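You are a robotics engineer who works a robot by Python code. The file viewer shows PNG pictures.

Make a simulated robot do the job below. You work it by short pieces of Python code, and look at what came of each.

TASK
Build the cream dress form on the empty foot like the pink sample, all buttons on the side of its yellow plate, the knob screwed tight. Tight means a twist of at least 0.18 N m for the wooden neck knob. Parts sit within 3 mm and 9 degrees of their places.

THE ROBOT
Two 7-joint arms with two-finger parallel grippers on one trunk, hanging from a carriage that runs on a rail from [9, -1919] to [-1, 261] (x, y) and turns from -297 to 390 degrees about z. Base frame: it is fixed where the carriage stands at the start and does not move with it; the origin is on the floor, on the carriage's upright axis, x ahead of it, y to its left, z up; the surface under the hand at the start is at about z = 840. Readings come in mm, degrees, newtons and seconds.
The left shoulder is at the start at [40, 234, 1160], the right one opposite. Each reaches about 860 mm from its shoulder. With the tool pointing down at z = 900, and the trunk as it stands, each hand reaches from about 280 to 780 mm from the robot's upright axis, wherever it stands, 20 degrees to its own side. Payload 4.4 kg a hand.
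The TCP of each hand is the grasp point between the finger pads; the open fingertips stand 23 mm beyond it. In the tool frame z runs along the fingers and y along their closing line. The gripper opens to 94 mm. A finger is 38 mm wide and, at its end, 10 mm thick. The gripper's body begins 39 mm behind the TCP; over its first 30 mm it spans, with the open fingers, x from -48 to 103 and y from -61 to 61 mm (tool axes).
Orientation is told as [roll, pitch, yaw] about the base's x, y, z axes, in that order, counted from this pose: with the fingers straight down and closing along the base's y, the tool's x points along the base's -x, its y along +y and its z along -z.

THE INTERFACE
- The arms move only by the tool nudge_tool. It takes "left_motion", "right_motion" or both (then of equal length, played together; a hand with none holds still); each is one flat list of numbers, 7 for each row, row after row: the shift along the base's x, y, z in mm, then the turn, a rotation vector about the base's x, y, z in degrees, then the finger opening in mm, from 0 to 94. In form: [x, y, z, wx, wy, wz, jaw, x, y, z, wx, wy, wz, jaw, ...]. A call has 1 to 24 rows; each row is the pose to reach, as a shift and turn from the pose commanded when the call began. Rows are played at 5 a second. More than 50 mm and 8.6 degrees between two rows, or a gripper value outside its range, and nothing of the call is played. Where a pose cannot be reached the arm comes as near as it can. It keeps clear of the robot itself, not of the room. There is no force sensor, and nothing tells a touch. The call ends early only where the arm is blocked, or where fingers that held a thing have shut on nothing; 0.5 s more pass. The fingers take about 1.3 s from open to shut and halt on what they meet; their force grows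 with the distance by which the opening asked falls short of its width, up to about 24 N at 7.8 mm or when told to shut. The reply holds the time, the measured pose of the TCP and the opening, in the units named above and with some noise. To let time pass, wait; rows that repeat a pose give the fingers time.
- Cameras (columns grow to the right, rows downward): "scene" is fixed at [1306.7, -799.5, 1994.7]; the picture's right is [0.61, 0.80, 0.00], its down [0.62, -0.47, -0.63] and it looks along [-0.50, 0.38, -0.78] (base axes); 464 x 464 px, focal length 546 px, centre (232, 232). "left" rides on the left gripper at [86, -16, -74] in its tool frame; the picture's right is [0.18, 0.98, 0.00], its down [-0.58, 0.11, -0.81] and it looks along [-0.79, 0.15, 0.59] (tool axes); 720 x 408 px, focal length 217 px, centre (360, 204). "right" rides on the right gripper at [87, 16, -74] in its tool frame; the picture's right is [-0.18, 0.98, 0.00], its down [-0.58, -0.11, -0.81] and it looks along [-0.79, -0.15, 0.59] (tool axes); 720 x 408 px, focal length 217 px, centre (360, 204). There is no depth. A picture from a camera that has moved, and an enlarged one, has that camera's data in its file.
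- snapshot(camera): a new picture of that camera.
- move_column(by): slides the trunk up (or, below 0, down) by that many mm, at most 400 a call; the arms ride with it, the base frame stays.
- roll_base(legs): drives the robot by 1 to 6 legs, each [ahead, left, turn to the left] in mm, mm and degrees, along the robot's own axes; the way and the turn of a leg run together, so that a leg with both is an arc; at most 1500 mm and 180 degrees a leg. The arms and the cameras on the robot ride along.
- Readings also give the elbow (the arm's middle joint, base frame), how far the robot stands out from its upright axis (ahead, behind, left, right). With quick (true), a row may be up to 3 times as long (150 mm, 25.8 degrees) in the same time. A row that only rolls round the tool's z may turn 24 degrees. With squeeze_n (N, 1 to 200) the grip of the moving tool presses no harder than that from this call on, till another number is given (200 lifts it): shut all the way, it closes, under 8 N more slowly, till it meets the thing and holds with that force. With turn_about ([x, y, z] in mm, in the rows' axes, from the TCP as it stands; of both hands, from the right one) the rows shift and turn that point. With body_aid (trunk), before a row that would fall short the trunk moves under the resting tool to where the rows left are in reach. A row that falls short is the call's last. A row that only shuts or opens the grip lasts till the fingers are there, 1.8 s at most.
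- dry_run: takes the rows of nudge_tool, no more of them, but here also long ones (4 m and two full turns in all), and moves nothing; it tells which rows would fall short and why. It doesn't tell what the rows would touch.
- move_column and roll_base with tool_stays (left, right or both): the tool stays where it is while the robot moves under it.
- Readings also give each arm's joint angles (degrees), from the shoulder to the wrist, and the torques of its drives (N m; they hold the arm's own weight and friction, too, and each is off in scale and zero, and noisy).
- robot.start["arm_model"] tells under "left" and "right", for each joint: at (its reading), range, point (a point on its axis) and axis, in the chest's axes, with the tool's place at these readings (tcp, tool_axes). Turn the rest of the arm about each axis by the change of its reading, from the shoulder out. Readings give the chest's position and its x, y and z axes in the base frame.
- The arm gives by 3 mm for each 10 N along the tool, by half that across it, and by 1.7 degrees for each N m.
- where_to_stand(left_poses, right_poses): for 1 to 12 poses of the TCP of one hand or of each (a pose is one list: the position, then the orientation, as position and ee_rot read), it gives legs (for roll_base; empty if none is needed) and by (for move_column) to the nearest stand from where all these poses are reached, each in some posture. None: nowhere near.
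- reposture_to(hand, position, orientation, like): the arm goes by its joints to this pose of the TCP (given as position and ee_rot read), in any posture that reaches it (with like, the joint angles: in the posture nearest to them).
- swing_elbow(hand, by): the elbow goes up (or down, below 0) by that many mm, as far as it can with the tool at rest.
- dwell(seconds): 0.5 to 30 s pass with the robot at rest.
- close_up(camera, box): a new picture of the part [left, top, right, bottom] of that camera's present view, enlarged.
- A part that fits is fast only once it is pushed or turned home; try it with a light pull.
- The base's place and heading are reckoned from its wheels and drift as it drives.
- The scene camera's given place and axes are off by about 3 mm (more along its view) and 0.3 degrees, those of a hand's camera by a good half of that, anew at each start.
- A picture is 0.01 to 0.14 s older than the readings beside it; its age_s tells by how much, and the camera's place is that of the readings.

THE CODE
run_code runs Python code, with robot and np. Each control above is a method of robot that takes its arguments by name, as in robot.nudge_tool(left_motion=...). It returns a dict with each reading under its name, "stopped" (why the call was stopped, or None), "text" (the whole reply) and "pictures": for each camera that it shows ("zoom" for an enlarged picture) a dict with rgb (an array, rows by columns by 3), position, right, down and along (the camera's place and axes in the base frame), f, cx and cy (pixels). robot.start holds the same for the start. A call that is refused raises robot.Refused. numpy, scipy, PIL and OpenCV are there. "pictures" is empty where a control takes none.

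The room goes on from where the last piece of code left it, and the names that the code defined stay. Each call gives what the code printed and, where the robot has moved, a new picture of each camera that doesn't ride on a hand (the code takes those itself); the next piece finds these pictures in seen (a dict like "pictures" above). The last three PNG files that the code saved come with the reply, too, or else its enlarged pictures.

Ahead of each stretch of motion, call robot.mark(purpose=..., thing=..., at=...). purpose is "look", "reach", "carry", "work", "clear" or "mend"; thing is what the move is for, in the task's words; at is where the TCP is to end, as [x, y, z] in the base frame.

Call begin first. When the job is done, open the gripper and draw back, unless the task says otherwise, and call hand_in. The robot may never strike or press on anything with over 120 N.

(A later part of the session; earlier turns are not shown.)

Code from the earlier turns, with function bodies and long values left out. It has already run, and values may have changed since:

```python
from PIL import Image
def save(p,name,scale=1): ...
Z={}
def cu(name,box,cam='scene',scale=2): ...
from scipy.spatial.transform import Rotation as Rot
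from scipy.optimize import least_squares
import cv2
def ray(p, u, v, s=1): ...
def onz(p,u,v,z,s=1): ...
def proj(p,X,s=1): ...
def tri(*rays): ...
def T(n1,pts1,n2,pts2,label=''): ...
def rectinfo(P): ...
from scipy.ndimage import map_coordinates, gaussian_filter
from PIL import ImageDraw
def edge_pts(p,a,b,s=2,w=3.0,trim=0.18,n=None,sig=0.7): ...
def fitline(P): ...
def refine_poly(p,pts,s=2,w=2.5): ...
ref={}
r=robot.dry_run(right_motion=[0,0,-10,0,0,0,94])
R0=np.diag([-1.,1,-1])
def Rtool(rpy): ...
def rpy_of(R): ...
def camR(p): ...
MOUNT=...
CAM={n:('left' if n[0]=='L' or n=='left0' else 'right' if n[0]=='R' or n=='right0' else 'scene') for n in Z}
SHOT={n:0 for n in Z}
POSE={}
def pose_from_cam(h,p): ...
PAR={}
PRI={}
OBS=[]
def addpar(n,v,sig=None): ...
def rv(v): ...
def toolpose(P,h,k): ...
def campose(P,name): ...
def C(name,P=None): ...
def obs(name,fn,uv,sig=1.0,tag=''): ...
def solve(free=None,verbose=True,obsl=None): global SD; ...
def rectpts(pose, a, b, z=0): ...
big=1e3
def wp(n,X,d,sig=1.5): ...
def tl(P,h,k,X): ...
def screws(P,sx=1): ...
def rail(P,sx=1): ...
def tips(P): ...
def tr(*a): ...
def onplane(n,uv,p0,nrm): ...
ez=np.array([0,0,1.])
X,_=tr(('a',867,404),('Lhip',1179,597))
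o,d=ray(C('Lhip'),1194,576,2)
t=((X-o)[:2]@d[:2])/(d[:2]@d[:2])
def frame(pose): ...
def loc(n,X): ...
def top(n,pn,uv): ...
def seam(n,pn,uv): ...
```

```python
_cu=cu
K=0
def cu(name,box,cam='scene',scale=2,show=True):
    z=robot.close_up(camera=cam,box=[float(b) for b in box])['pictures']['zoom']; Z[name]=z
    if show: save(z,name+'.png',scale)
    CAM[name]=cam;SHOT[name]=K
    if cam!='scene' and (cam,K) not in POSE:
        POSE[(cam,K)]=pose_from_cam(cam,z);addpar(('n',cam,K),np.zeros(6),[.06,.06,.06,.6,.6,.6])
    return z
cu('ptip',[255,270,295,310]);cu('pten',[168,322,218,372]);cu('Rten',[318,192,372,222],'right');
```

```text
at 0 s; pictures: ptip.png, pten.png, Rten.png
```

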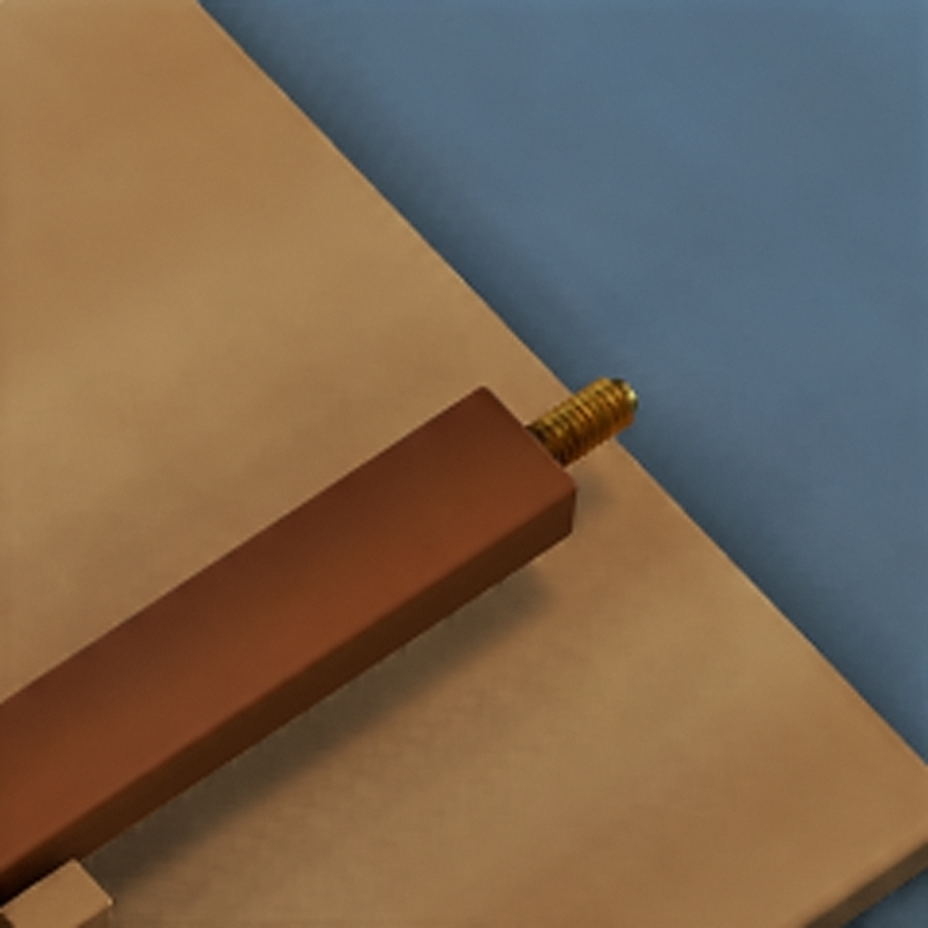

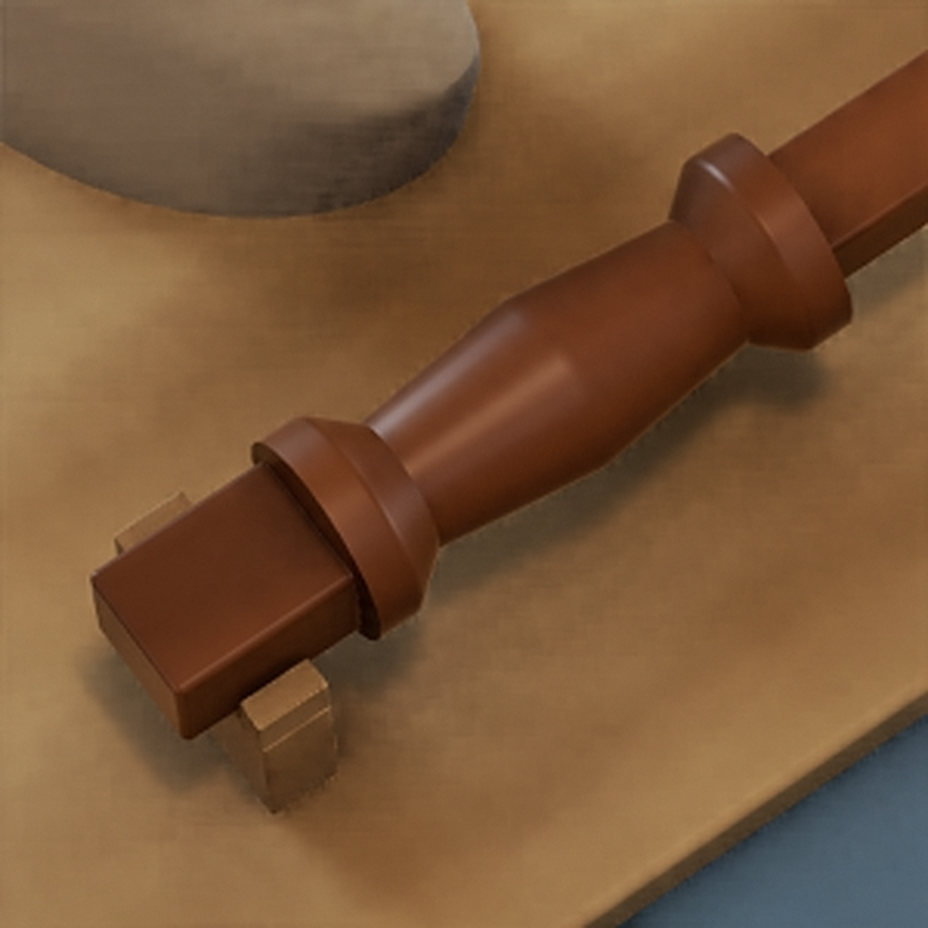

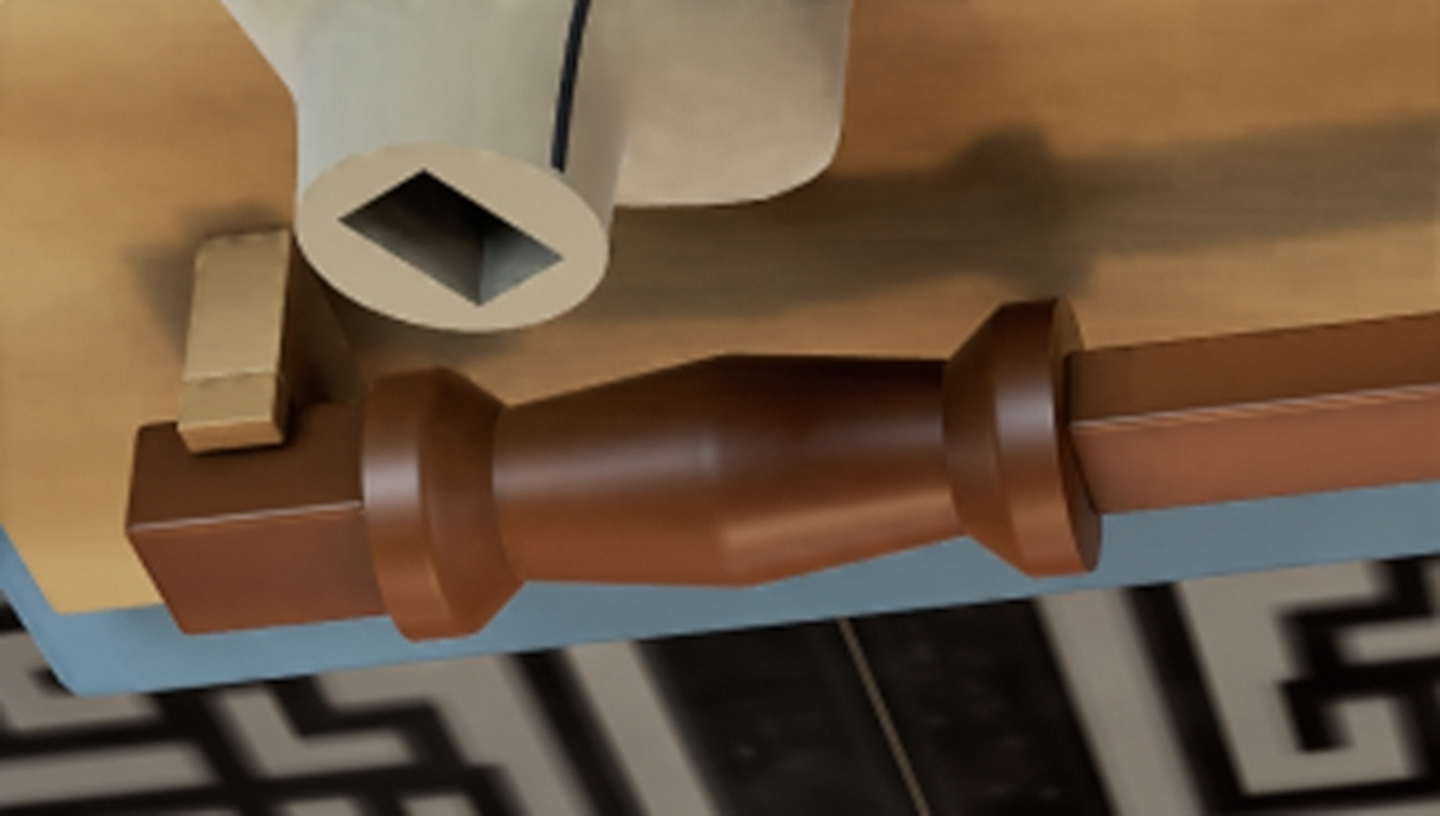

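```python
RP0=np.array([[0,0,1],[1,0,0],[0,1,0]],float).T
addpar('pole0',[801,-565,872,0,0,0],[big,big,big,1,1,2]);addpar('psz',[10,16,14,20,296,23,88,310],[1,1,1,1,big,big,big,big])
def pl0(P,X): return P['pole0'][:3]+np.array(X,float)@(rv(P['pole0'][3:])@RP0).T
def bar(P,sx,sy,z): return [sx*P['psz'][0]/2,sy*P['psz'][1]/2,z]
def ten(P,sx,sy,z): return [sx*P['psz'][2]/2,sy*P['psz'][3]/2,z]
n0=len(OBS)
def lineobs(pn,a,b,fn,sig=1.0,w=4,tag='',n=6):
    E=edge_pts(Z[pn],a,b,w=w,trim=.08);l=fitline(E)
    ends=np.array([E[0],E[-1]]);ends=ends-np.outer(ends@l[:2]+l[2],l[:2])
    obs(pn,fn,ends,sig,'line'+tag)
def barline(F,sx,sy): return lambda P:F(P,[bar(P,sx,sy,90),bar(P,sx,sy,290)])
def tenline(F,sx,sy): return lambda P:F(P,[ten(P,sx,sy,0),ten(P,sx,sy,22)])
lineobs('c',(10,713),(680,276),barline(pl0,1,-1));lineobs('c',(40,793),(440,523),barline(pl0,-1,1));lineobs('c',(510,478),(718,339),barline(pl0,-1,1))
lineobs('Rpole',(630,477),(1060,432),barline(pl0,-1,-1));lineobs('Rpole',(0,647),(1066,535),barline(pl0,1,1))
lineobs('Rten',(1090,350),(1440,311),barline(pl0,-1,-1),1.5);lineobs('Rten',(1105,515),(1440,479),barline(pl0,1,1),1.5)
lineobs('Lpole',(600,536),(1000,580),barline(pl0,-1,-1));lineobs('Lpole',(600,595),(1320,665),barline(pl0,1,1),w=2)
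lineobs('pten',(92,576),(262,462),tenline(pl0,1,-1),1.5);lineobs('Rten',(186,633),(388,614),tenline(pl0,1,1),1.5)
obs('pten',lambda P:pl0(P,[ten(P,1,-1,0),ten(P,1,1,0),ten(P,-1,1,0),ten(P,-1,-1,0),ten(P,1,-1,P['psz'][5]),ten(P,1,1,P['psz'][5])]),[(90,577),(178,693),(186,742),(97,624),(264,461),(356,575)],2,'ten')
obs('Rten',lambda P:pl0(P,[ten(P,1,-1,0),ten(P,1,1,0),ten(P,-1,-1,0),bar(P,1,-1,P['psz'][6])]),[(125,529),(185,635),(137,426),(1071,428)],2,'ten')
obs('Lpole',lambda P:pl0(P,[bar(P,1,-1,P['psz'][6]),bar(P,1,-1,P['psz'][4])]),[(518,555),(1308,638)],2,'bar')
obs('ptip',lambda P:pl0(P,[bar(P,1,-1,P['psz'][4]),bar(P,1,1,P['psz'][4]),bar(P,-1,1,P['psz'][4]),[0,0,P['psz'][7]]]),[(484,385),(578,484),(574,533),(631,391)],3,'top')
obs('Rpole',lambda P:pl0(P,[bar(P,1,-1,P['psz'][4]),bar(P,1,1,P['psz'][4]),bar(P,-1,-1,P['psz'][4]),[0,0,P['psz'][7]]]),[(1074,477),(1066,536),(1062,432),(1155,475)],2,'top')
solve(['pole0','psz'],obsl=OBS[n0:]);print(PAR['pole0'],PAR['psz'],SD)
# arm model
AM=robot.start['arm_model']
def fk(h,q,full=False):
    m=AM[h];Rr=np.eye(3);t=np.zeros(3);pts=[];axs=[]
    for i in range(7):
        p=np.array(m['point'][i]);a=np.array(m['axis'][i]);a=a/np.linalg.norm(a)
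        pts.append(Rr@p+t);axs.append(Rr@a)
        Ri=rv(a*(q[i]-m['at'][i]));t=Rr@(p-Ri@p)+t;Rr=Rr@Ri
    X=Rr@np.array(m['tcp'])+t;Rt=Rr@np.array(m['tool_axes']).T
    return (X,Rt,np.array(pts),np.array(axs)) if full else (X,Rt)
def rvec(Rm): return np.degrees(Rot.from_matrix(Rm).as_rotvec())
def ik(h,X,Rt,q0,base=(0,0,1161,0),it=60,cen=0.15):
    Rb=rv([0,0,base[3]]);Xc=Rb.T@(np.array(X)-np.array(base[:3]));Rc=Rb.T@Rt
    rg=np.array(AM[h]['range']);q=np.array(q0,float);mid=rg.mean(1);hw=(rg[:,1]-rg[:,0])/2
    for k in range(it):
        x,Rr,pts,axs=fk(h,q,True)
        e=np.r_[(Xc-x)/200,np.radians(rvec(Rc@Rr.T))]
        J=np.r_[np.cross(axs,x-pts).T/200,axs.T]
        Ji=J.T@np.linalg.inv(J@J.T+1e-4*np.eye(6))
        g=-cen*((q-mid)/hw)**5*(k<it-8)
        dq=Ji@e+(np.eye(7)-Ji@J)@g
        dq*=min(1,.3/np.abs(dq).max())
        q=np.clip(q+np.degrees(dq),rg[:,0],rg[:,1])
    x,Rr,pts,axs=fk(h,q,True)
    return q,np.linalg.norm(Xc-x)+3*np.linalg.norm(rvec(Rc@Rr.T)),np.min(np.minimum(q-rg[:,0],rg[:,1]-q)),pts@Rb.T+np.array(base[:3])
def side(az,pitch,roll=0):
    # tool points at azimuth az, pitched down; camera on top
    z=np.array([np.cos(np.radians(az))*np.cos(np.radians(pitch)),np.sin(np.radians(az))*np.cos(np.radians(pitch)),-np.sin(np.radians(pitch))])
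    y=np.array([np.sin(np.radians(az)),-np.cos(np.radians(az)),0]);x=np.cross(y,z)
    return np.stack([x,y,z],1)@rv([0,0,roll])
print(side(0,0),rpy_of(side(180,90)))
rng=np.random.default_rng(0)
def allik(h,X,Rt,base,n=14):
    rg=np.array(AM[h]['range']);out=[]
    for i in range(n):
        q,e,m,p=ik(h,X,Rt,rng.uniform(rg[:,0],rg[:,1])*.8,base,it=90)
        if e<1 and not any(np.abs(q-o[0]).max()<25 for o in out): out.append((q,m,p[3]))
    for o in sorted(out,key=lambda o:-o[1]): print('   ',o[0].round(0),'margin',round(o[1]),'elbow',o[2].round(0))
for b in [(0,0,1161,40),(0,-100,1200,40)]:
    print(b)
    for nm,X,Rt in [('pole pick',[802,-450,875],side(-90,70)),('pole ins',[636,18,975],side(-6,20)),('hip pick',[532,-287,872],side(-127,22)),('hip top',[635,8,1210],side(84,22)),('hip low',[635,8,975],side(84,22)),('waist pick',[489,-410,872],side(-88,22))]:
        print(nm);allik('right',X,Rt,b)
```

```text
c line rms px 0.28 | c line rms px 0.35 | c line rms px 0.34 | Rpole line rms px 0.43 | Rpole line rms px 0.38 | Rten line rms px 0.23 | Rten line rms px 0.09 | Lpole line rms px 0.73 | Lpole line rms px 1.14 | pten line rms px 1.95 | Rten line rms px 0.88 | pten ten rms px 1.21 | Rten ten rms px 1.01 | Lpole bar rms px 1.42 | ptip top rms px 0.79 | Rpole top rms px 0.73 | 
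[ 800.94 -566.01  872.66    0.04   -0.67   -0.34] [  9.25  15.41  12.89  19.25 296.47  25.28  96.14 310.44] {'pole0': array([0.07, 0.09, 0.09, 0.03, 0.44, 0.02]), 'psz': array([0.17, 0.19, 0.23, 0.16, 0.15, 0.19, 0.2 , 0.24])}
[[ 0.  0.  1.]
 [ 0. -1.  0.]
 [ 1.  0.  0.]] [ 0.  0. -0.]
(0, 0, 1161, 40)
pole pick
    [  66.   41.   87.   40.  -80.  -75. -128.] margin 38 elbow [ 538. -204. 1054.]
    [  49.   77.  -59.   40. -109.   78.   95.] margin 37 elbow [ 484. -368. 1099.]
    [ 43.  76. -50.  40.  67. -80. -85.] margin 35 elbow [ 483. -367. 1092.]
pole ins
    [ 14.   1.   9. 125. 144.  76.  23.] margin 19 elbow [280. -85. 805.]
    [  19.   41.  -21.  125.  -20.  -99. -117.] margin 16 elbow [ 425. -257.  894.]
    [-59. 139.  22. 125.  28. -92. -34.] margin 7 elbow [ 537. -167. 1283.]
    [ 18.  39. -19. 125. 159.  98.  61.] margin 5 elbow [ 417. -251.  885.]
hip pick
    [ 69.  -8. 105. 101.  43.  66.  94.] margin 15 elbow [ 432.   86. 1016.]
    [  46.   -9.   80.  101. -115.  -86. -101.] margin 14 elbow [374.  44. 906.]
hip top
    [ 95.  87. -77. 111. -56.  43. -28.] margin 33 elbow [ 458. -408. 1172.]
    [ 33.  71.  -1. 111. -75.  62. -17.] margin 33 elbow [ 481. -365. 1076.]
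    [ -6.  98.  19. 111. 135. -37. 144.] margin 28 elbow [ 447. -414. 1217.]
    [ 90.  87. -71. 111. 123. -44. 153.] margin 19 elbow [ 458. -408. 1171.]
    [142.  -2. 126. 111. -84. -97.  46.] margin 18 elbow [ 378.   -5. 1445.]
    [ 40.  82. -16. 111. 115. -50. 158.] margin 14 elbow [ 467. -396. 1132.]
    [  -6.  137.  -17.  111. -132.  -38.   65.] margin 10 elbow [ 392. -317. 1426.]
hip low
    [  3.  46.  14. 110. -88.  61. -40.] margin 34 elbow [ 391. -338.  909.]
    [ 50.  86. -69. 110. -28.  19. -78.] margin 34 elbow [ 457. -408. 1135.]
    [  8.  82. -22. 110. -46.  23. -63.] margin 34 elbow [ 447. -412. 1099.]
    [  7.  36.  21. 110.  85. -73. 140.] margin 32 elbow [ 378. -288.  871.]
    [ -39.  120.   -6.  110. -114.  -34.   24.] margin 27 elbow [ 498. -313. 1287.]
    [ -44.  100.   16.  110.   16.   18. -117.] margin 22 elbow [ 474. -387. 1195.]
    [114.   7. 137. 110. -70. -99.  21.] margin 10 elbow [ 490.   17. 1291.]
waist pick
    [  -1.    0.   58.  123.  -59.  -86. -127.] margin 21 elbow [ 205. -172.  786.]
    [ 78.   4. 126. 123.  20.  -8.  98.] margin 21 elbow [ 488.   40. 1063.]
    [ 10.  -5.  68. 123. 116.  74.  46.] margin 18 elbow [ 234. -101.  793.]
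    [-17. 104. -46. 123.  53. -99.  -3.] margin 16 elbow [ 449. -410. 1221.]
    [ 52.  -9. 104. 123. 111.  29.  23.] margin 14 elbow [387.  53. 924.]
    [  10.  100.  -68.  123.   49. -104.   -7.] margin 11 elbow [ 425. -437. 1201.]
(0, -100, 1200, 40)
pole pick
    [67. 27. 91. 51. 96. 72. 55.] margin 43 elbow [ 532. -215. 1072.]
    [  65.   27.   89.   51.  -81.  -74. -125.] margin 41 elbow [ 530. -217. 1065.]
    [  62.   74.  -84.   51. -103.   75.  111.] margin 40 elbow [ 499. -445. 1140.]
    [ 50.  73. -64.  51.  70. -79. -70.] margin 36 elbow [ 493. -448. 1121.]
    [  50.   30.   64.   51.  -52.  -88. -119.] margin 27 elbow [ 506. -256. 1011.]
pole ins
    [ 18.  -1.  -3. 111. 132.  74.  38.] margin 22 elbow [ 284. -153.  853.]
    [  47.   43.  -63.  111.  -10. -105.  -91.] margin 10 elbow [ 505. -292. 1013.]
    [  73.   47.  -97.  111.    8. -106.  -69.] margin 9 elbow [ 547. -276. 1115.]
    [  94.   41. -124.  111. -158.  101.  129.] margin 6 elbow [ 557. -236. 1201.]
hip pick
    [  47.  -18.   78.   94. -117.  -94.  -88.] margin 5 elbow [335. -13. 955.]
    [ 54. -19.  88.  94.  56.  87.  96.] margin 4 elbow [351.   6. 988.]
    [  78.   65. -119.   94.  101. -115.   18.] margin 0 elbow [ 525. -395. 1146.]
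hip top
    [ 62.  70. -44. 109. -81.  45. -12.] margin 35 elbow [ 512. -426. 1151.]
    [ 46.  58. -17. 109. -91.  61. -10.] margin 35 elbow [ 512. -382. 1077.]
    [-38. 112.  38. 109. -36.  18. -42.] margin 28 elbow [ 490. -439. 1308.]
    [-28. 120.  21. 109.   2.  15. -75.] margin 27 elbow [ 478. -423. 1357.]
    [-40. 111.  40. 109. 140. -19. 141.] margin 24 elbow [ 491. -441. 1302.]
    [ 43.  32.   7. 109.  73. -89. 165.] margin 7 elbow [ 494. -256.  991.]
hip low
    [ 59.  71. -78. 104. -52.  12. -55.] margin 40 elbow [ 503. -433. 1127.]
    [ 104.   -8.  136.  104.  -51. -100.   32.] margin 11 elbow [ 442.    8. 1266.]
    [-60. 130.  13. 104. -93. -33.  10.] margin 6 elbow [ 538. -321. 1296.]
    [ -64.  123.   24.  104.   78.   24. -168.] margin 2 elbow [ 536. -358. 1266.]
waist pick
    [  3. -11.  49. 121. 106.  85.  62.] margin 12 elbow [ 181. -191.  829.]
    [ 85.  -4. 139. 121. 115. -15.   9.] margin 8 elbow [ 462.  -11. 1144.]
    [  64.  -20.  116.  121. -111.  -17. -115.] margin 3 elbow [ 364.   28. 1031.]
    [  89.    2.  144.  121.  -77.   23. -163.] margin 3 elbow [ 486.  -36. 1171.]
at 0 s; pictures: none, as the robot has not moved
```

```python
CMD={h:(np.array(POSE[(h,0)][1]),R0.copy()) for h in ['left','right']}
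def emul(h,way,verbose=True):
    X0,Rc=CMD[h];rows=[]
    for (X,Rt,st) in way:
        Rb=rv([0,0,-st[2]]);Xp=Rb@(np.array(X,float)-[0,st[0],0])-[0,0,st[1]]
        rows+=list(Xp-X0)+list(rvec(Rb@Rt@Rc.T))+[94]
    try: return robot.dry_run(**{h+'_motion':[float(v) for v in rows]})['text']
    except robot.Refused as e: return 'REFUSED '+str(e)
from scipy.spatial.transform import Slerp
def myrun(h,way,q0):
    q=np.array(q0,float);Xp,Rp=fk(h,q);Xp=Xp+[0,0,1161]
    for (X,Rt,st) in way:
        Rb=rv([0,0,-st[2]]);Xn=Rb@(np.array(X,float)-[0,st[0],0])-[0,0,st[1]];Rn=Rb@Rt
        w=rvec(Rn@Rp.T);n=int(max(np.linalg.norm(w)/10,np.linalg.norm(Xn-Xp)/50))+1;mm=99;ee=0
        for f in np.linspace(0,1,n+1)[1:]:
            q,e,m,p=ik(h,Xp+(Xn-Xp)*f,rv(w*f)@Rp,q,it=16);mm=min(mm,m);ee=max(ee,e)
        Xp,Rp=Xn,Rn
        print('  ',np.round(X),q.round(0),'m',round(mm),'e',round(ee),'elb',(Rb.T@p[3]+[0,st[0],st[1]]).round(0))
Th=rv([0,-7.8,0])
def ways(s1,s2):
    return [([760,-430,1000],side(-90,75),s1),([802,-430,875],side(-90,70),s1),([790,-410,960],side(-85,68),s1),([700,-180,1060],side(-45,45),s1),([632,18,1040],side(-6,20),s1),([632,18,990],side(-6,20),s1),([570,24,1000],side(-6,20),s1),
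    ([570,-100,1120],side(-50,25),s2),([560,-250,940],Th@side(-127,25),s2),([533,-289,878],Th@side(-127,25),s2),([570,-290,1000],side(-100,25),s2),([700,-250,1100],side(-40,25),s2),([720,-90,1200],side(25,25),s2),([635,10,1215],side(84,25),s2),([635,10,985],side(84,25),s2),([630,-60,1000],side(84,25),s2),([690,-150,1020],side(20,25),s2),([620,-290,1000],side(-40,25),s2),([489,-410,885],side(-88,25),s2)]
for s1,s2 in [((-100,0,35),(-100,200,35)),((-30,0,40),(-30,200,40))]:
    print(s1,s2);w=ways(s1,s2);myrun('right',w,robot.start['right_joint angles']);print(emul('right',w[:17]))
```

```text
(-100, 0, 35) (-100, 200, 35)
   [ 760 -430 1000] [ 86.  79. -86.  72.  76. -97. -64.] m 3 e 0 elb [ 456. -509. 1157.]
   [ 802 -430  875] [ 72.  67. -88.  52.  74. -82. -67.] m 23 e 0 elb [ 494. -447. 1110.]
   [ 790 -410  960] [ 81.  72. -86.  65.  69. -93. -67.] m 22 e 0 elb [ 483. -472. 1141.]
   [ 700 -180 1060] [ 101.   61. -102.  104.   55. -109.  -64.] m 6 e 0 elb [ 515. -408. 1194.]
   [ 632   18 1040] [  99.   40. -112.  113.   27. -104.  -64.] m 8 e 0 elb [ 541. -271. 1196.]
   [632  18 990] [  90.   39. -110.  111.   20. -104.  -64.] m 11 e 0 elb [ 543. -269. 1152.]
   [ 570   24 1000] [  91.   36. -110.  119.   23. -115.  -59.] m 0 e 0 elb [ 542. -246. 1155.]
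   [ 570 -100 1120] [ 101.   32. -135.  111.   67. -113.  -15.] m 0 e 10 elb [ 539. -228. 1400.]
   [ 560 -250  940] [  69.   47. -117.   74.   95. -106.   15.] m 3 e 0 elb [ 520. -334. 1249.]
   [ 533 -289  878] [  58.   48. -112.   71.   90. -101.   14.] m 12 e 0 elb [ 501. -351. 1208.]
   [ 570 -290 1000] [  77.   54. -122.   92.   77. -113.   -1.] m 2 e 0 elb [ 521. -374. 1290.]
   [ 700 -250 1100] [  81.   65. -110.  105.   23. -102.  -53.] m 2 e 0 elb [ 503. -433. 1320.]
   [ 720  -90 1200] [ 73.  70. -85. 112.  16. -53. -99.] m 17 e 0 elb [ 488. -460. 1318.]
   [ 635   10 1215] [ 119.   56. -143.  105.   40.   11. -126.] m 4 e 0 elb [ 510. -397. 1447.]
   [635  10 985] [  56.   54.  -91.   84.   -2.   13. -114.] m 16 e 0 elb [ 496. -387. 1223.]
   [ 630  -60 1000] [  49.   64.  -83.   91.   -9.   17. -109.] m 53 e 0 elb [ 473. -448. 1237.]
   [ 690 -150 1020] [ 23.  64. -52. 105. -12. -49. -89.] m 39 e 0 elb [ 429. -483. 1197.]
   [ 620 -290 1000] [   8.   58.  -38.  110.  -10. -105.  -70.] m 10 e 0 elb [ 389. -489. 1152.]
   [ 489 -410  885] [ -15.   24.    4.   96.  -33. -115.  -68.] m 0 e 14 elb [ 211. -429. 1024.]
every row is in reach
(-30, 0, 40) (-30, 200, 40)
   [ 760 -430 1000] [ 69.  91. -71.  69.  77. -93. -73.] m 3 e 0 elb [ 440. -456. 1163.]
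   [ 802 -430  875] [ 60.  78. -76.  49.  75. -78. -76.] m 27 e 0 elb [ 487. -397. 1113.]
   [ 790 -410  960] [ 67.  84. -72.  64.  69. -90. -75.] m 25 e 0 elb [ 469. -426. 1144.]
   [ 700 -180 1060] [  79.   79.  -75.  112.   47. -112.  -73.] m 3 e 0 elb [ 490. -398. 1150.]
   [ 632   18 1040] [  84.   60.  -95.  126.   15. -109.  -75.] m 4 e 0 elb [ 543. -284. 1137.]
   [632  18 990] [  77.   59.  -95.  124.   10. -107.  -72.] m 7 e 0 elb [ 541. -281. 1109.]
   [ 570   24 1000] [  78.   55.  -97.  132.   11. -115.  -69.] m 0 e 23 elb [ 546. -257. 1107.]
   [ 570 -100 1120] [ 103.   50. -140.  123.   58. -115.  -13.] m 0 e 49 elb [ 553. -228. 1396.]
   [ 560 -250  940] [  63.   63. -112.   81.   89. -103.   13.] m 0 e 2 elb [ 518. -318. 1261.]
   [ 533 -289  878] [  51.   61. -107.   76.   85.  -96.   12.] m 15 e 0 elb [ 501. -326. 1224.]
   [ 570 -290 1000] [  65.   72. -110.   98.   67. -113.   -5.] m 2 e 0 elb [ 502. -366. 1290.]
   [ 700 -250 1100] [ 66.  82. -97. 111.  17. -97. -56.] m 1 e 0 elb [ 472. -419. 1325.]
   [ 720  -90 1200] [ 60.  88. -75. 118.  14. -45. -97.] m 23 e 0 elb [ 455. -441. 1345.]
   [ 635   10 1215] [  28.   80.  -34.  111.  113.  -28. -172.] m 0 e 138 elb [ 464. -423. 1299.]
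   [635  10 985] [   2.   36.    2.   91.   91.  -52. -172.] m 0 e 215 elb [ 355. -328. 1061.]
   [ 630  -60 1000] [  -5.   34.   16.   94.   91.  -62. -172.] m 0 e 224 elb [ 321. -349. 1054.]
   [ 690 -150 1020] [ -20.   54.    2.  109.   -5.  -37. -114.] m 0 e 202 elb [ 343. -445. 1144.]
   [ 620 -290 1000] [-22.  34.  14. 113. -28. -85. -98.] m 29 e 0 elb [ 254. -402. 1064.]
   [ 489 -410  885] [-14.   4.  40.  97. -53. -89. -88.] m 26 e 0 elb [ 160. -265.  995.]
every row is in reach
at 0 s; pictures: scene
```

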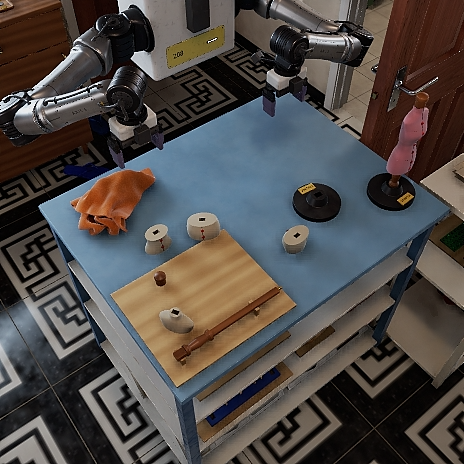

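```python
def down(yaw): return rv([0,0,yaw])@R0
def under(az,pitch): return side(az,pitch,180)
for s2 in [(-100,200,35),(-100,260,35),(-60,220,35),(-100,220,30)]:
    print(s2)
    w=[([560,-250,1150],side(-120,60),s2),([700,-250,1100],side(-40,25),s2),([720,-90,1200],side(25,25),s2),([635,10,1100],side(84,25),s2),([630,-60,1000],side(84,25),s2),([690,-150,1020],side(20,25),s2),([620,-290,1000],side(-40,25),s2),([489,-410,885],side(-88,25),s2),([520,-400,980],side(-75,25),s2),([680,-280,1080],side(-20,25),s2)]
    print('waist',emul('right',w))
    w=[([720,-510,1000],down(-30),s2),([720,-510,910],down(-30),s2),([720,-510,910],down(31),s2),([680,-250,1200],down(60),s2),([636,18,1245],down(84),s2),([636,18,1150],down(84),s2),([598,-476,1000],down(30),s2),([598,-476,875],down(30),s2),([636,18,1200],down(90),s2),([636,18,1200],down(175),s2),([636,18,1200],down(90),s2),([636,18,1200],down(0),s2),([636,18,1200],down(-80),s2)]
    print('top',emul('right',w))
    s1=(s2[0],0,s2[2])
    w=[([560,120,1040],under(-60,70),s1),([530,60,1160],under(-35,30),s2),([630,18,1040],under(-6,30),s2)]
    print('left',emul('left',w));
    print('pole',emul('right',ways(s1,s2)[:17]))
myrun('left',w,robot.start['left_joint angles'])
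print(emul('right',[([802,-430,875],side(-90,70),(0,0,0))]))
```

```text
(-100, 200, 35)
waist every row is in reach
top every row is in reach
left every row is in reach
pole every row is in reach
(-100, 260, 35)
waist every row is in reach
top every row is in reach
left every row is in reach
pole every row is in reach
(-60, 220, 35)
waist every row is in reach
top every row is in reach
left every row is in reach
pole every row is in reach
(-100, 220, 30)
waist every row is in reach
top every row is in reach
left every row is in reach
pole every row is in reach
   [ 560  120 1040] [ 89.   5. -83.  68.  96. -78. -28.] m 15 e 0 elb [ 241.  314. 1160.]
   [ 530   60 1160] [ 62.  16. -77.  96.  49. -38.  16.] m 32 e 0 elb [ 166.  351. 1215.]
   [ 630   18 1040] [ 48.  -9. -69.  61.   4. -39.  44.] m 14 e 0 elb [ 203.  187. 1146.]
right hand would fall short: row 1 (row 1: the arm is stretched; short by 105.0 mm and 21.0 degrees; no clear posture reaches the last pose from here; with body_aid the robot looks for a place from which the rows are in reach)
at 0 s; pictures: scene
```

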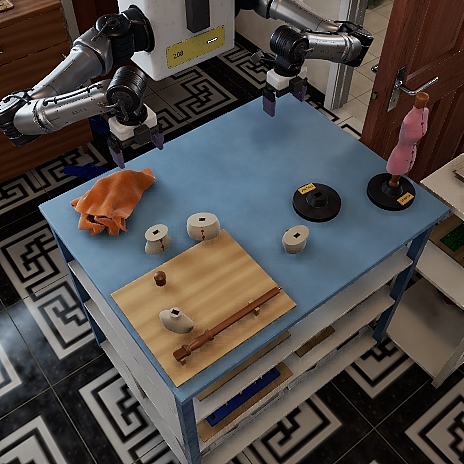

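```python
LOG=[]
def after(r,show=True):
    global K,LAST
    K+=1;LAST=r
    for h in ['left','right']:
        z=robot.snapshot(camera=h)['pictures'][h];n=f'{h}{K}';Z[n]=z;CAM[n]=h;SHOT[n]=K
        POSE[(h,K)]=pose_from_cam(h,z);addpar(('n',h,K),np.zeros(6),[.06,.06,.06,.6,.6,.6])
    LOG.append((K,r))
    if show:
        print('K',K,'stopped',r['stopped']);print(r['text'])
        for h in ['left','right']: print(h,'by cam',POSE[(h,K)][1],rpy_of(POSE[(h,K)][0]))
robot.mark(purpose='reach',thing='pole',at=[802,-441,878])
r=robot.roll_base(legs=[[-28.8,-97.2,33]]);after(r)
for d in [[500,0,0],[420,272,0],[420,-272,0]]:
    print(robot.dry_run(right_motion=d+[0,0,0,94])['text'])
save(Z['right1'],'r.png',2);save(Z['left1'],'l.png',2)
```

```text
K 1 stopped None
time: 2.1
left_position: [355.0, 175.7, 1081.4]
left_ee_rot: [0.0, 0.0, 33.2]
left_grip_width: 93.9
left_joint angles: [79.4, 19.0, -63.2, 108.8, 87.5, -115.2, 86.8]
left_joint torques: [31.85, -0.03, 8.54, 0.83, 0.14, 0.07, 0.06]
left_elbow: [154.4, 394.7, 1108.2]
right_position: [573.2, -201.5, 1131.2]
right_ee_rot: [-0.1, 0.0, 33.3]
right_grip_width: 94.2
right_joint angles: [80.1, 70.2, -54.6, 113.3, 97.5, -115.2, 43.7]
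right_joint torques: [13.97, 1.03, 12.04, 0.32, 0.01, 0.15, 0.01]
right_elbow: [477.2, -480.8, 1150.6]
trunk travel left (down, up): [-297.0, 473.0]
robot x, y, heading: [-1.0, -99.9, 33.1]
stands out: [495.0, 94.0, 402.0, 656.0]
chest position: [0.7, -99.6, 1160.0]
chest axes: [[0.837, 0.5471, -0.0002], [-0.5471, 0.837, 0.0001], [0.0002, 0.0, 1.0]]
left by cam [ 353.68  175.27 1082.2 ] [-0.03  0.06 33.06]
right by cam [ 572.46 -201.11 1130.44] [ 0.07  0.02 33.2 ]
right hand would fall short: row 1 (row 1: the arm is stretched; short by 224.0 mm and 0.0 degrees; no clear posture reaches the last pose from here; with body_aid the robot looks for a place from which the rows are in reach)
right hand would fall short: row 1 (row 1: the arm is stretched; short by 214.0 mm and 0.0 degrees; no clear posture reaches the last pose from here; with body_aid the robot looks for a place from which the rows are in reach)
right hand would fall short: row 1 (row 1: the arm is stretched; short by 177.0 mm and 0.0 degrees; no clear posture reaches the last pose from here; with body_aid the robot looks for a place from which the rows are in reach)
at 2 s; pictures: scene, r.png, l.png
```

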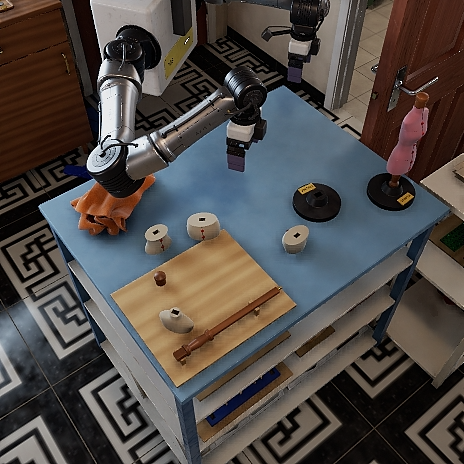

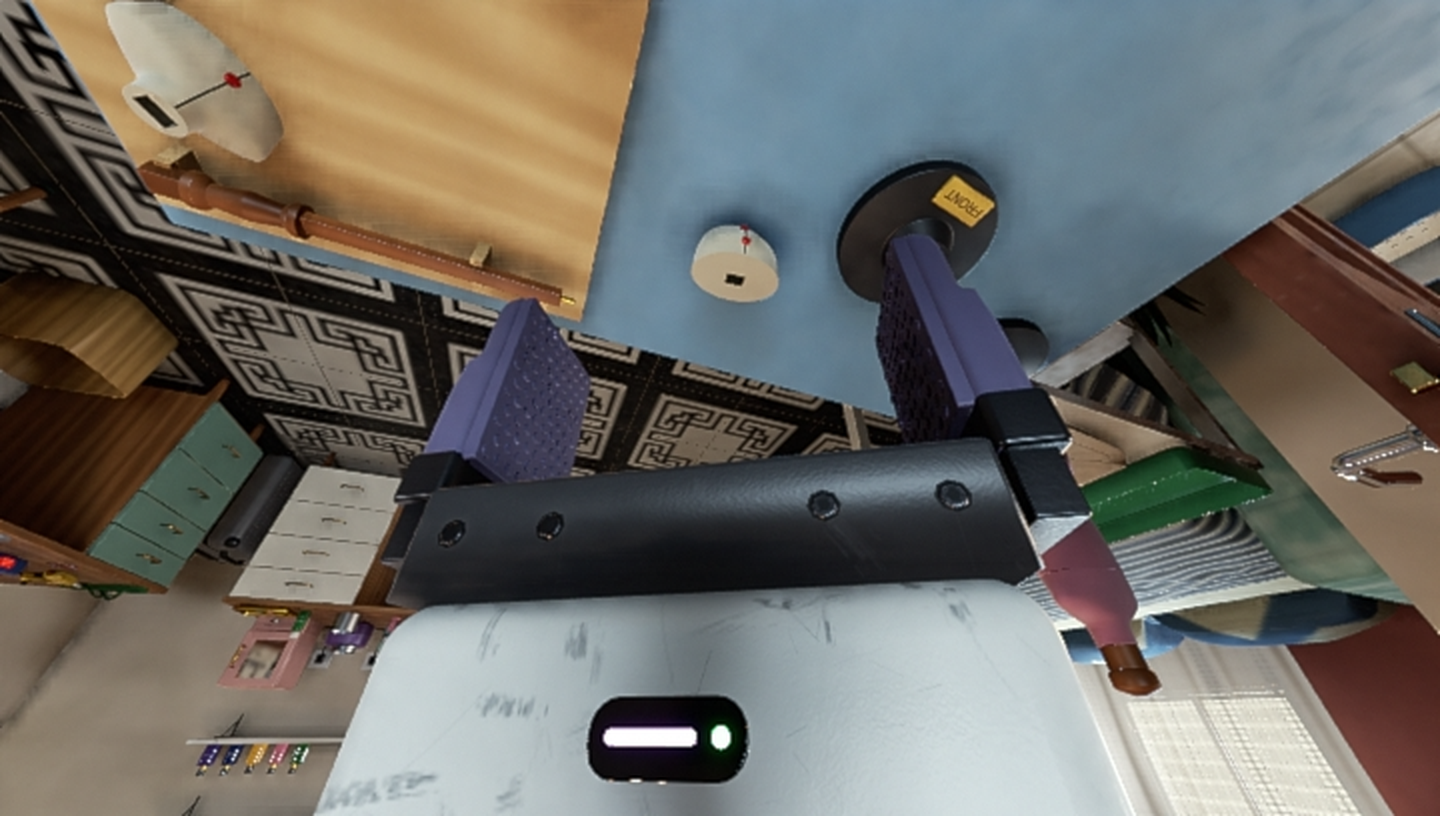

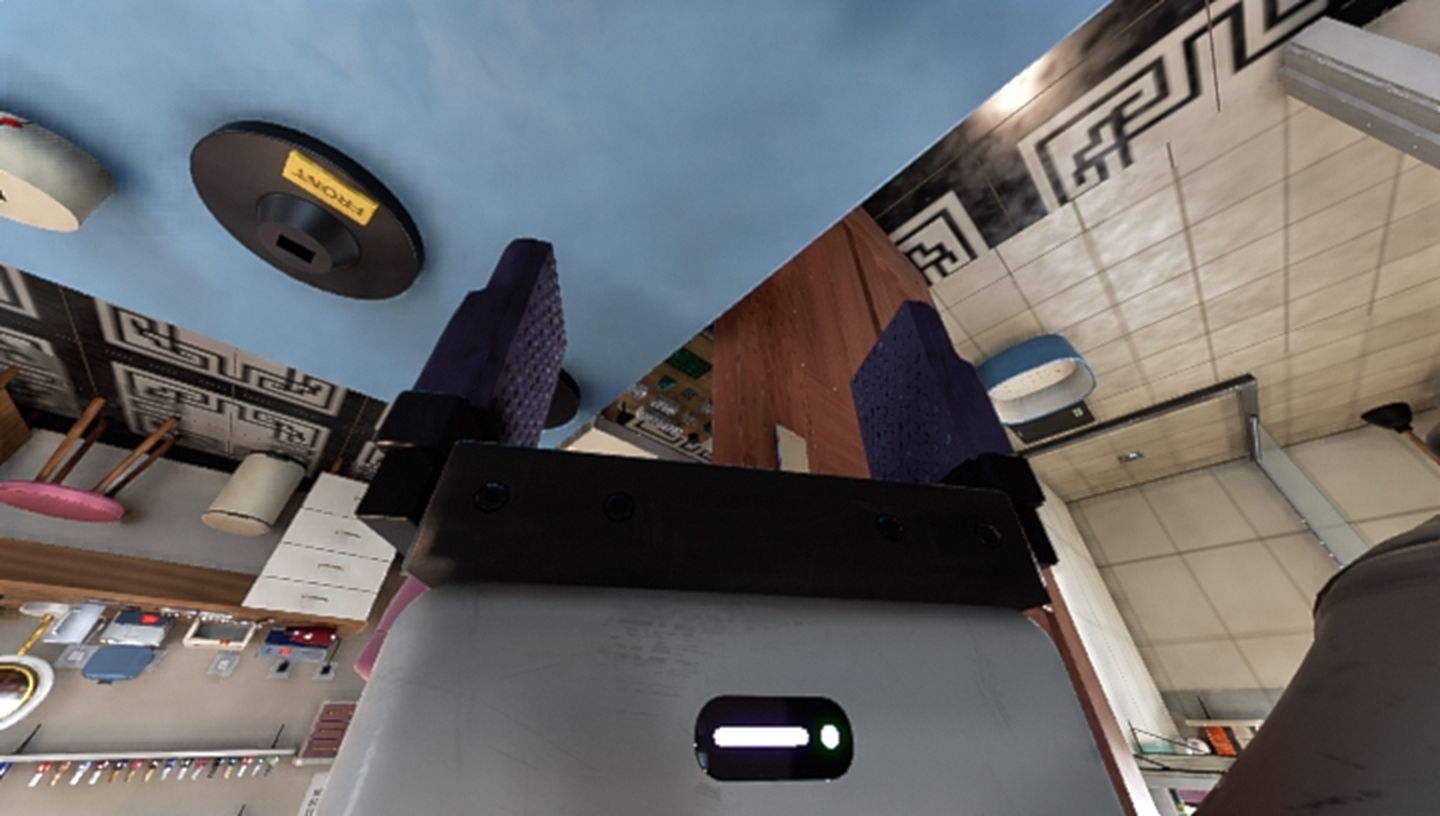

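```python
def box_for(cam,X,margin=6,minw=None):
    p=C(f'{cam}{K}') if cam!='scene' else C('all')
    q=proj(p,X);c=(q.min(0)+q.max(0))/2;W,H=(464,464) if cam=='scene' else (720,408)
    w=max(q[:,0].max()-q[:,0].min()+2*margin,(q[:,1].max()-q[:,1].min()+2*margin)*W/H,minw or W/6);w=min(w,W);hh=w*H/W
    x0=np.clip(c[0]-w/2,0,W-w);y0=np.clip(c[1]-hh/2,0,H-hh)
    return [x0,y0,x0+w,y0+hh]
def look(name,cam,X,margin=6,show=False,minw=None):
    return cu(name,box_for(cam,np.atleast_2d(X),margin,minw),cam,show=show)
def best_shift(p,segs,R=30,s=2):
    img=gaussian_filter(np.asarray(p['rgb']).astype(float),(1,1,0));gy,gx=np.gradient(img,axis=(0,1))
    sh=np.arange(-R,R+1);S=np.zeros((len(sh),len(sh)));H,W=img.shape[:2]
    for a,b in segs:
        a=np.array(a)/s;b=np.array(b)/s;t=b-a;n=np.array([-t[1],t[0]])/np.linalg.norm(t)
        G=np.sqrt(np.linalg.norm(gx*n[0]+gy*n[1],axis=2))
        for f in np.linspace(.1,.9,14):
            q=a+t*f;S+=G[np.ix_(np.clip(int(q[1])+sh,0,H-1),np.clip(int(q[0])+sh,0,W-1))]
    i,j=np.unravel_index(S.argmax(),S.shape);return np.array([sh[j],sh[i]])*s
def find_rect(name,X,R=30):
    q=proj(C(name),X,2);d=best_shift(Z[name],[(q[i],q[(i+1)%4]) for i in range(4)],R)
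    q2=refine_poly(Z[name],q+d);dev=np.abs(q2-q-(q2-q).mean(0)).max()
    return q2,d,dev
def overlay(name,polys=(),pts=(),out=None,col=(0,255,0)):
    p=Z[name];im=Image.fromarray(np.asarray(p['rgb']).astype(np.uint8));im=im.resize((im.width*2,im.height*2),Image.LANCZOS);d=ImageDraw.Draw(im)
    for X in polys:
        q=proj(C(name),X,2)-.5;d.line([tuple(v) for v in q]+([tuple(q[0])] if len(q)>2 else []),fill=col,width=1)
    for q in pts: d.ellipse([q[0]-2.5,q[1]-2.5,q[0]+1.5,q[1]+1.5],outline=(255,0,255))
    im.save(out or name+'.png')
def holefn(on): return lambda P:rectpts(P[on],*P['fhole' if on.startswith('foot') else 'hole'])
def see_holes(cam,names,maxdev=4,R=30):
    for on in names:
        X=holefn(on)(PAR);nm=f'{cam}{K}_{on}';look(nm,cam,X);q,d,dev=find_rect(nm,X,R);print(nm,d,round(dev,1))
        if dev<maxdev: obs(nm,holefn(on),q,0.8,on)
# drift of the base after the drive
addpar('drift',[0,0,0],[.5,4,4])
def toolpose(P,h,k):
    Rt,t=POSE[(h,k)];n=P.get(('n',h,k),np.zeros(6));Rt=rv(n[:3])@Rt;t=t+n[3:]
    if k>0:
        d=P['drift'];Rd=rv([0,0,d[0]]);c=np.array([0,-100,0]);Rt=Rd@Rt;t=Rd@(t-c)+c+[d[1],d[2],0]
    return Rt,t
def fuse(h,k,r):
    Rt,t=POSE[(h,k)];R2=Rtool(r[h+'_ee_rot']);POSE[(h,k)]=(rv(rvec(R2@Rt.T)*.45)@Rt,(t+np.array(r[h+'_position']))/2)
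for h in MOUNT: fuse(h,0,robot.start);fuse(h,1,LAST)
see_holes('right',['chest','sh']);see_holes('left',['foot'])
look('r1pole','right',pl0(PAR,[[0,0,0],[0,0,310]]),show=True)
look('s1h','scene',tl(PAR,'right',1,[[0,0,0],[0,0,-100]]),25,show=True)
solve(verbose=True)
for k in ['scene','left','right','drift','foot','waist','hip','chest','sh','pole0']+[k for k in PAR if k[0]=='n']: print(k,PAR[k],SD[k])
```

```text
right1_chest [-2 -6] 0.6
right1_sh [4 2] 0.5
left1_foot [16  0] 0.6
foot foot rms px 0.33 | Lfoot foot rms px 0.23 | Rfoot foot rms px 0.48 | a waist rms px 0.15 | Rpcs waist rms px 0.21 | a hip rms px 0.47 | Rpcs hip rms px 0.25 | Lhip hip rms px 0.21 | foot chest rms px 0.13 | Rchest chest rms px 0.36 | b sh rms px 0.21 | Rknob sh rms px 0.45 | foot plate rms px 1.04 | Lfoot plate rms px 1.16 | Rfoot plate rms px 2.21 | None yaw rms px 0.0 | c ptop1 rms px 1.05 | Rpole ptop1 rms px 0.66 | Lpole ptop1 rms px 0.32 | b ten1 rms px 0.84 | Rknob ten1 rms px 1.81 | Lpole ten1 rms px 1.27 | c rest1 rms px 0.8 | Rpole rest1 rms px 0.77 | Lpole rest1 rms px 0.5 | s latch rms px 0.47 | Ldoor latch rms px 0.4 | Rf scr rms px 0.24 | Lf scr rms px 0.48 | Rf rail rms px 2.58 | Lf rail rms px 2.13 | Rf tips rms px 1.95 | Lf tips rms px 1.71 | hR scr rms px 1.05 | hL scr rms px 0.7 | hR rail rms px 4.33 | hL rail rms px 4.07 | c line rms px 0.29 | c line rms px 0.34 | c line rms px 0.35 | Rpole line rms px 0.25 | Rpole line rms px 0.25 | Rten line rms px 0.44 | Rten line rms px 0.21 | Lpole line rms px 0.13 | Lpole line rms px 0.49 | pten line rms px 1.96 | Rten line rms px 0.81 | pten ten rms px 1.16 | Rten ten rms px 0.92 | Lpole bar rms px 1.04 | ptip top rms px 0.82 | Rpole top rms px 0.75 | right1_chest chest rms px 0.26 | right1_sh sh rms px 0.36 | left1_foot foot rms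 px 0.25 | 
scene [-0.22  0.16 -0.04  1.22 -0.49 -2.52] [0.07 0.06 0.07 1.58 1.71 2.18]
left [ 0.08 -0.12 -0.13 -1.44 -1.29 -1.29] [0.09 0.07 0.05 0.13 0.31 0.34]
right [-0.02  0.04  0.17  1.17  0.17 -0.15] [0.08 0.07 0.05 0.13 0.31 0.33]
drift [-0.08  0.43  0.56] [0.09 0.77 1.24]
foot [636.24  18.01 879.35  -5.96  -0.     0.  ] [0.71 0.63 0.65 0.15 0.02 0.02]
waist [ 488.86 -417.41  894.46    1.91    0.     -0.  ] [0.67 0.58 0.66 0.31 0.02 0.02]
hip [ 525.4  -297.39  893.82  -37.28   -0.05   -7.8 ] [0.63 0.51 0.62 0.23 0.42 0.49]
chest [ 711.6  -127.97  884.3     6.41    0.      0.  ] [0.75 0.6  0.65 0.26 0.02 0.02]
sh [ 721.12 -511.42  902.3   -59.21    0.      0.  ] [0.86 0.75 0.68 0.21 0.02 0.02]
pole0 [ 801.59 -567.58  871.99    0.01   -0.65   -0.37] [0.99 0.86 0.76 0.06 0.44 0.07]
('n', 'left', 0) [ 0.01  0.01 -0.01 -0.16 -0.19 -0.42] [0.05 0.05 0.05 0.49 0.53 0.4 ]
('n', 'right', 0) [ 0.01  0.04 -0.    0.12  0.14 -0.23] [0.05 0.05 0.05 0.48 0.52 0.42]
('n', 'left', 1) [-0.01 -0.   -0.01  0.02 -0.23 -0.03] [0.06 0.06 0.06 0.55 0.53 0.52]
('n', 'right', 1) [ 0.01 -0.02 -0.   -0.01  0.25  0.64] [0.05 0.06 0.06 0.55 0.53 0.43]
at 2 s; pictures: r1pole.png, s1h.png
```

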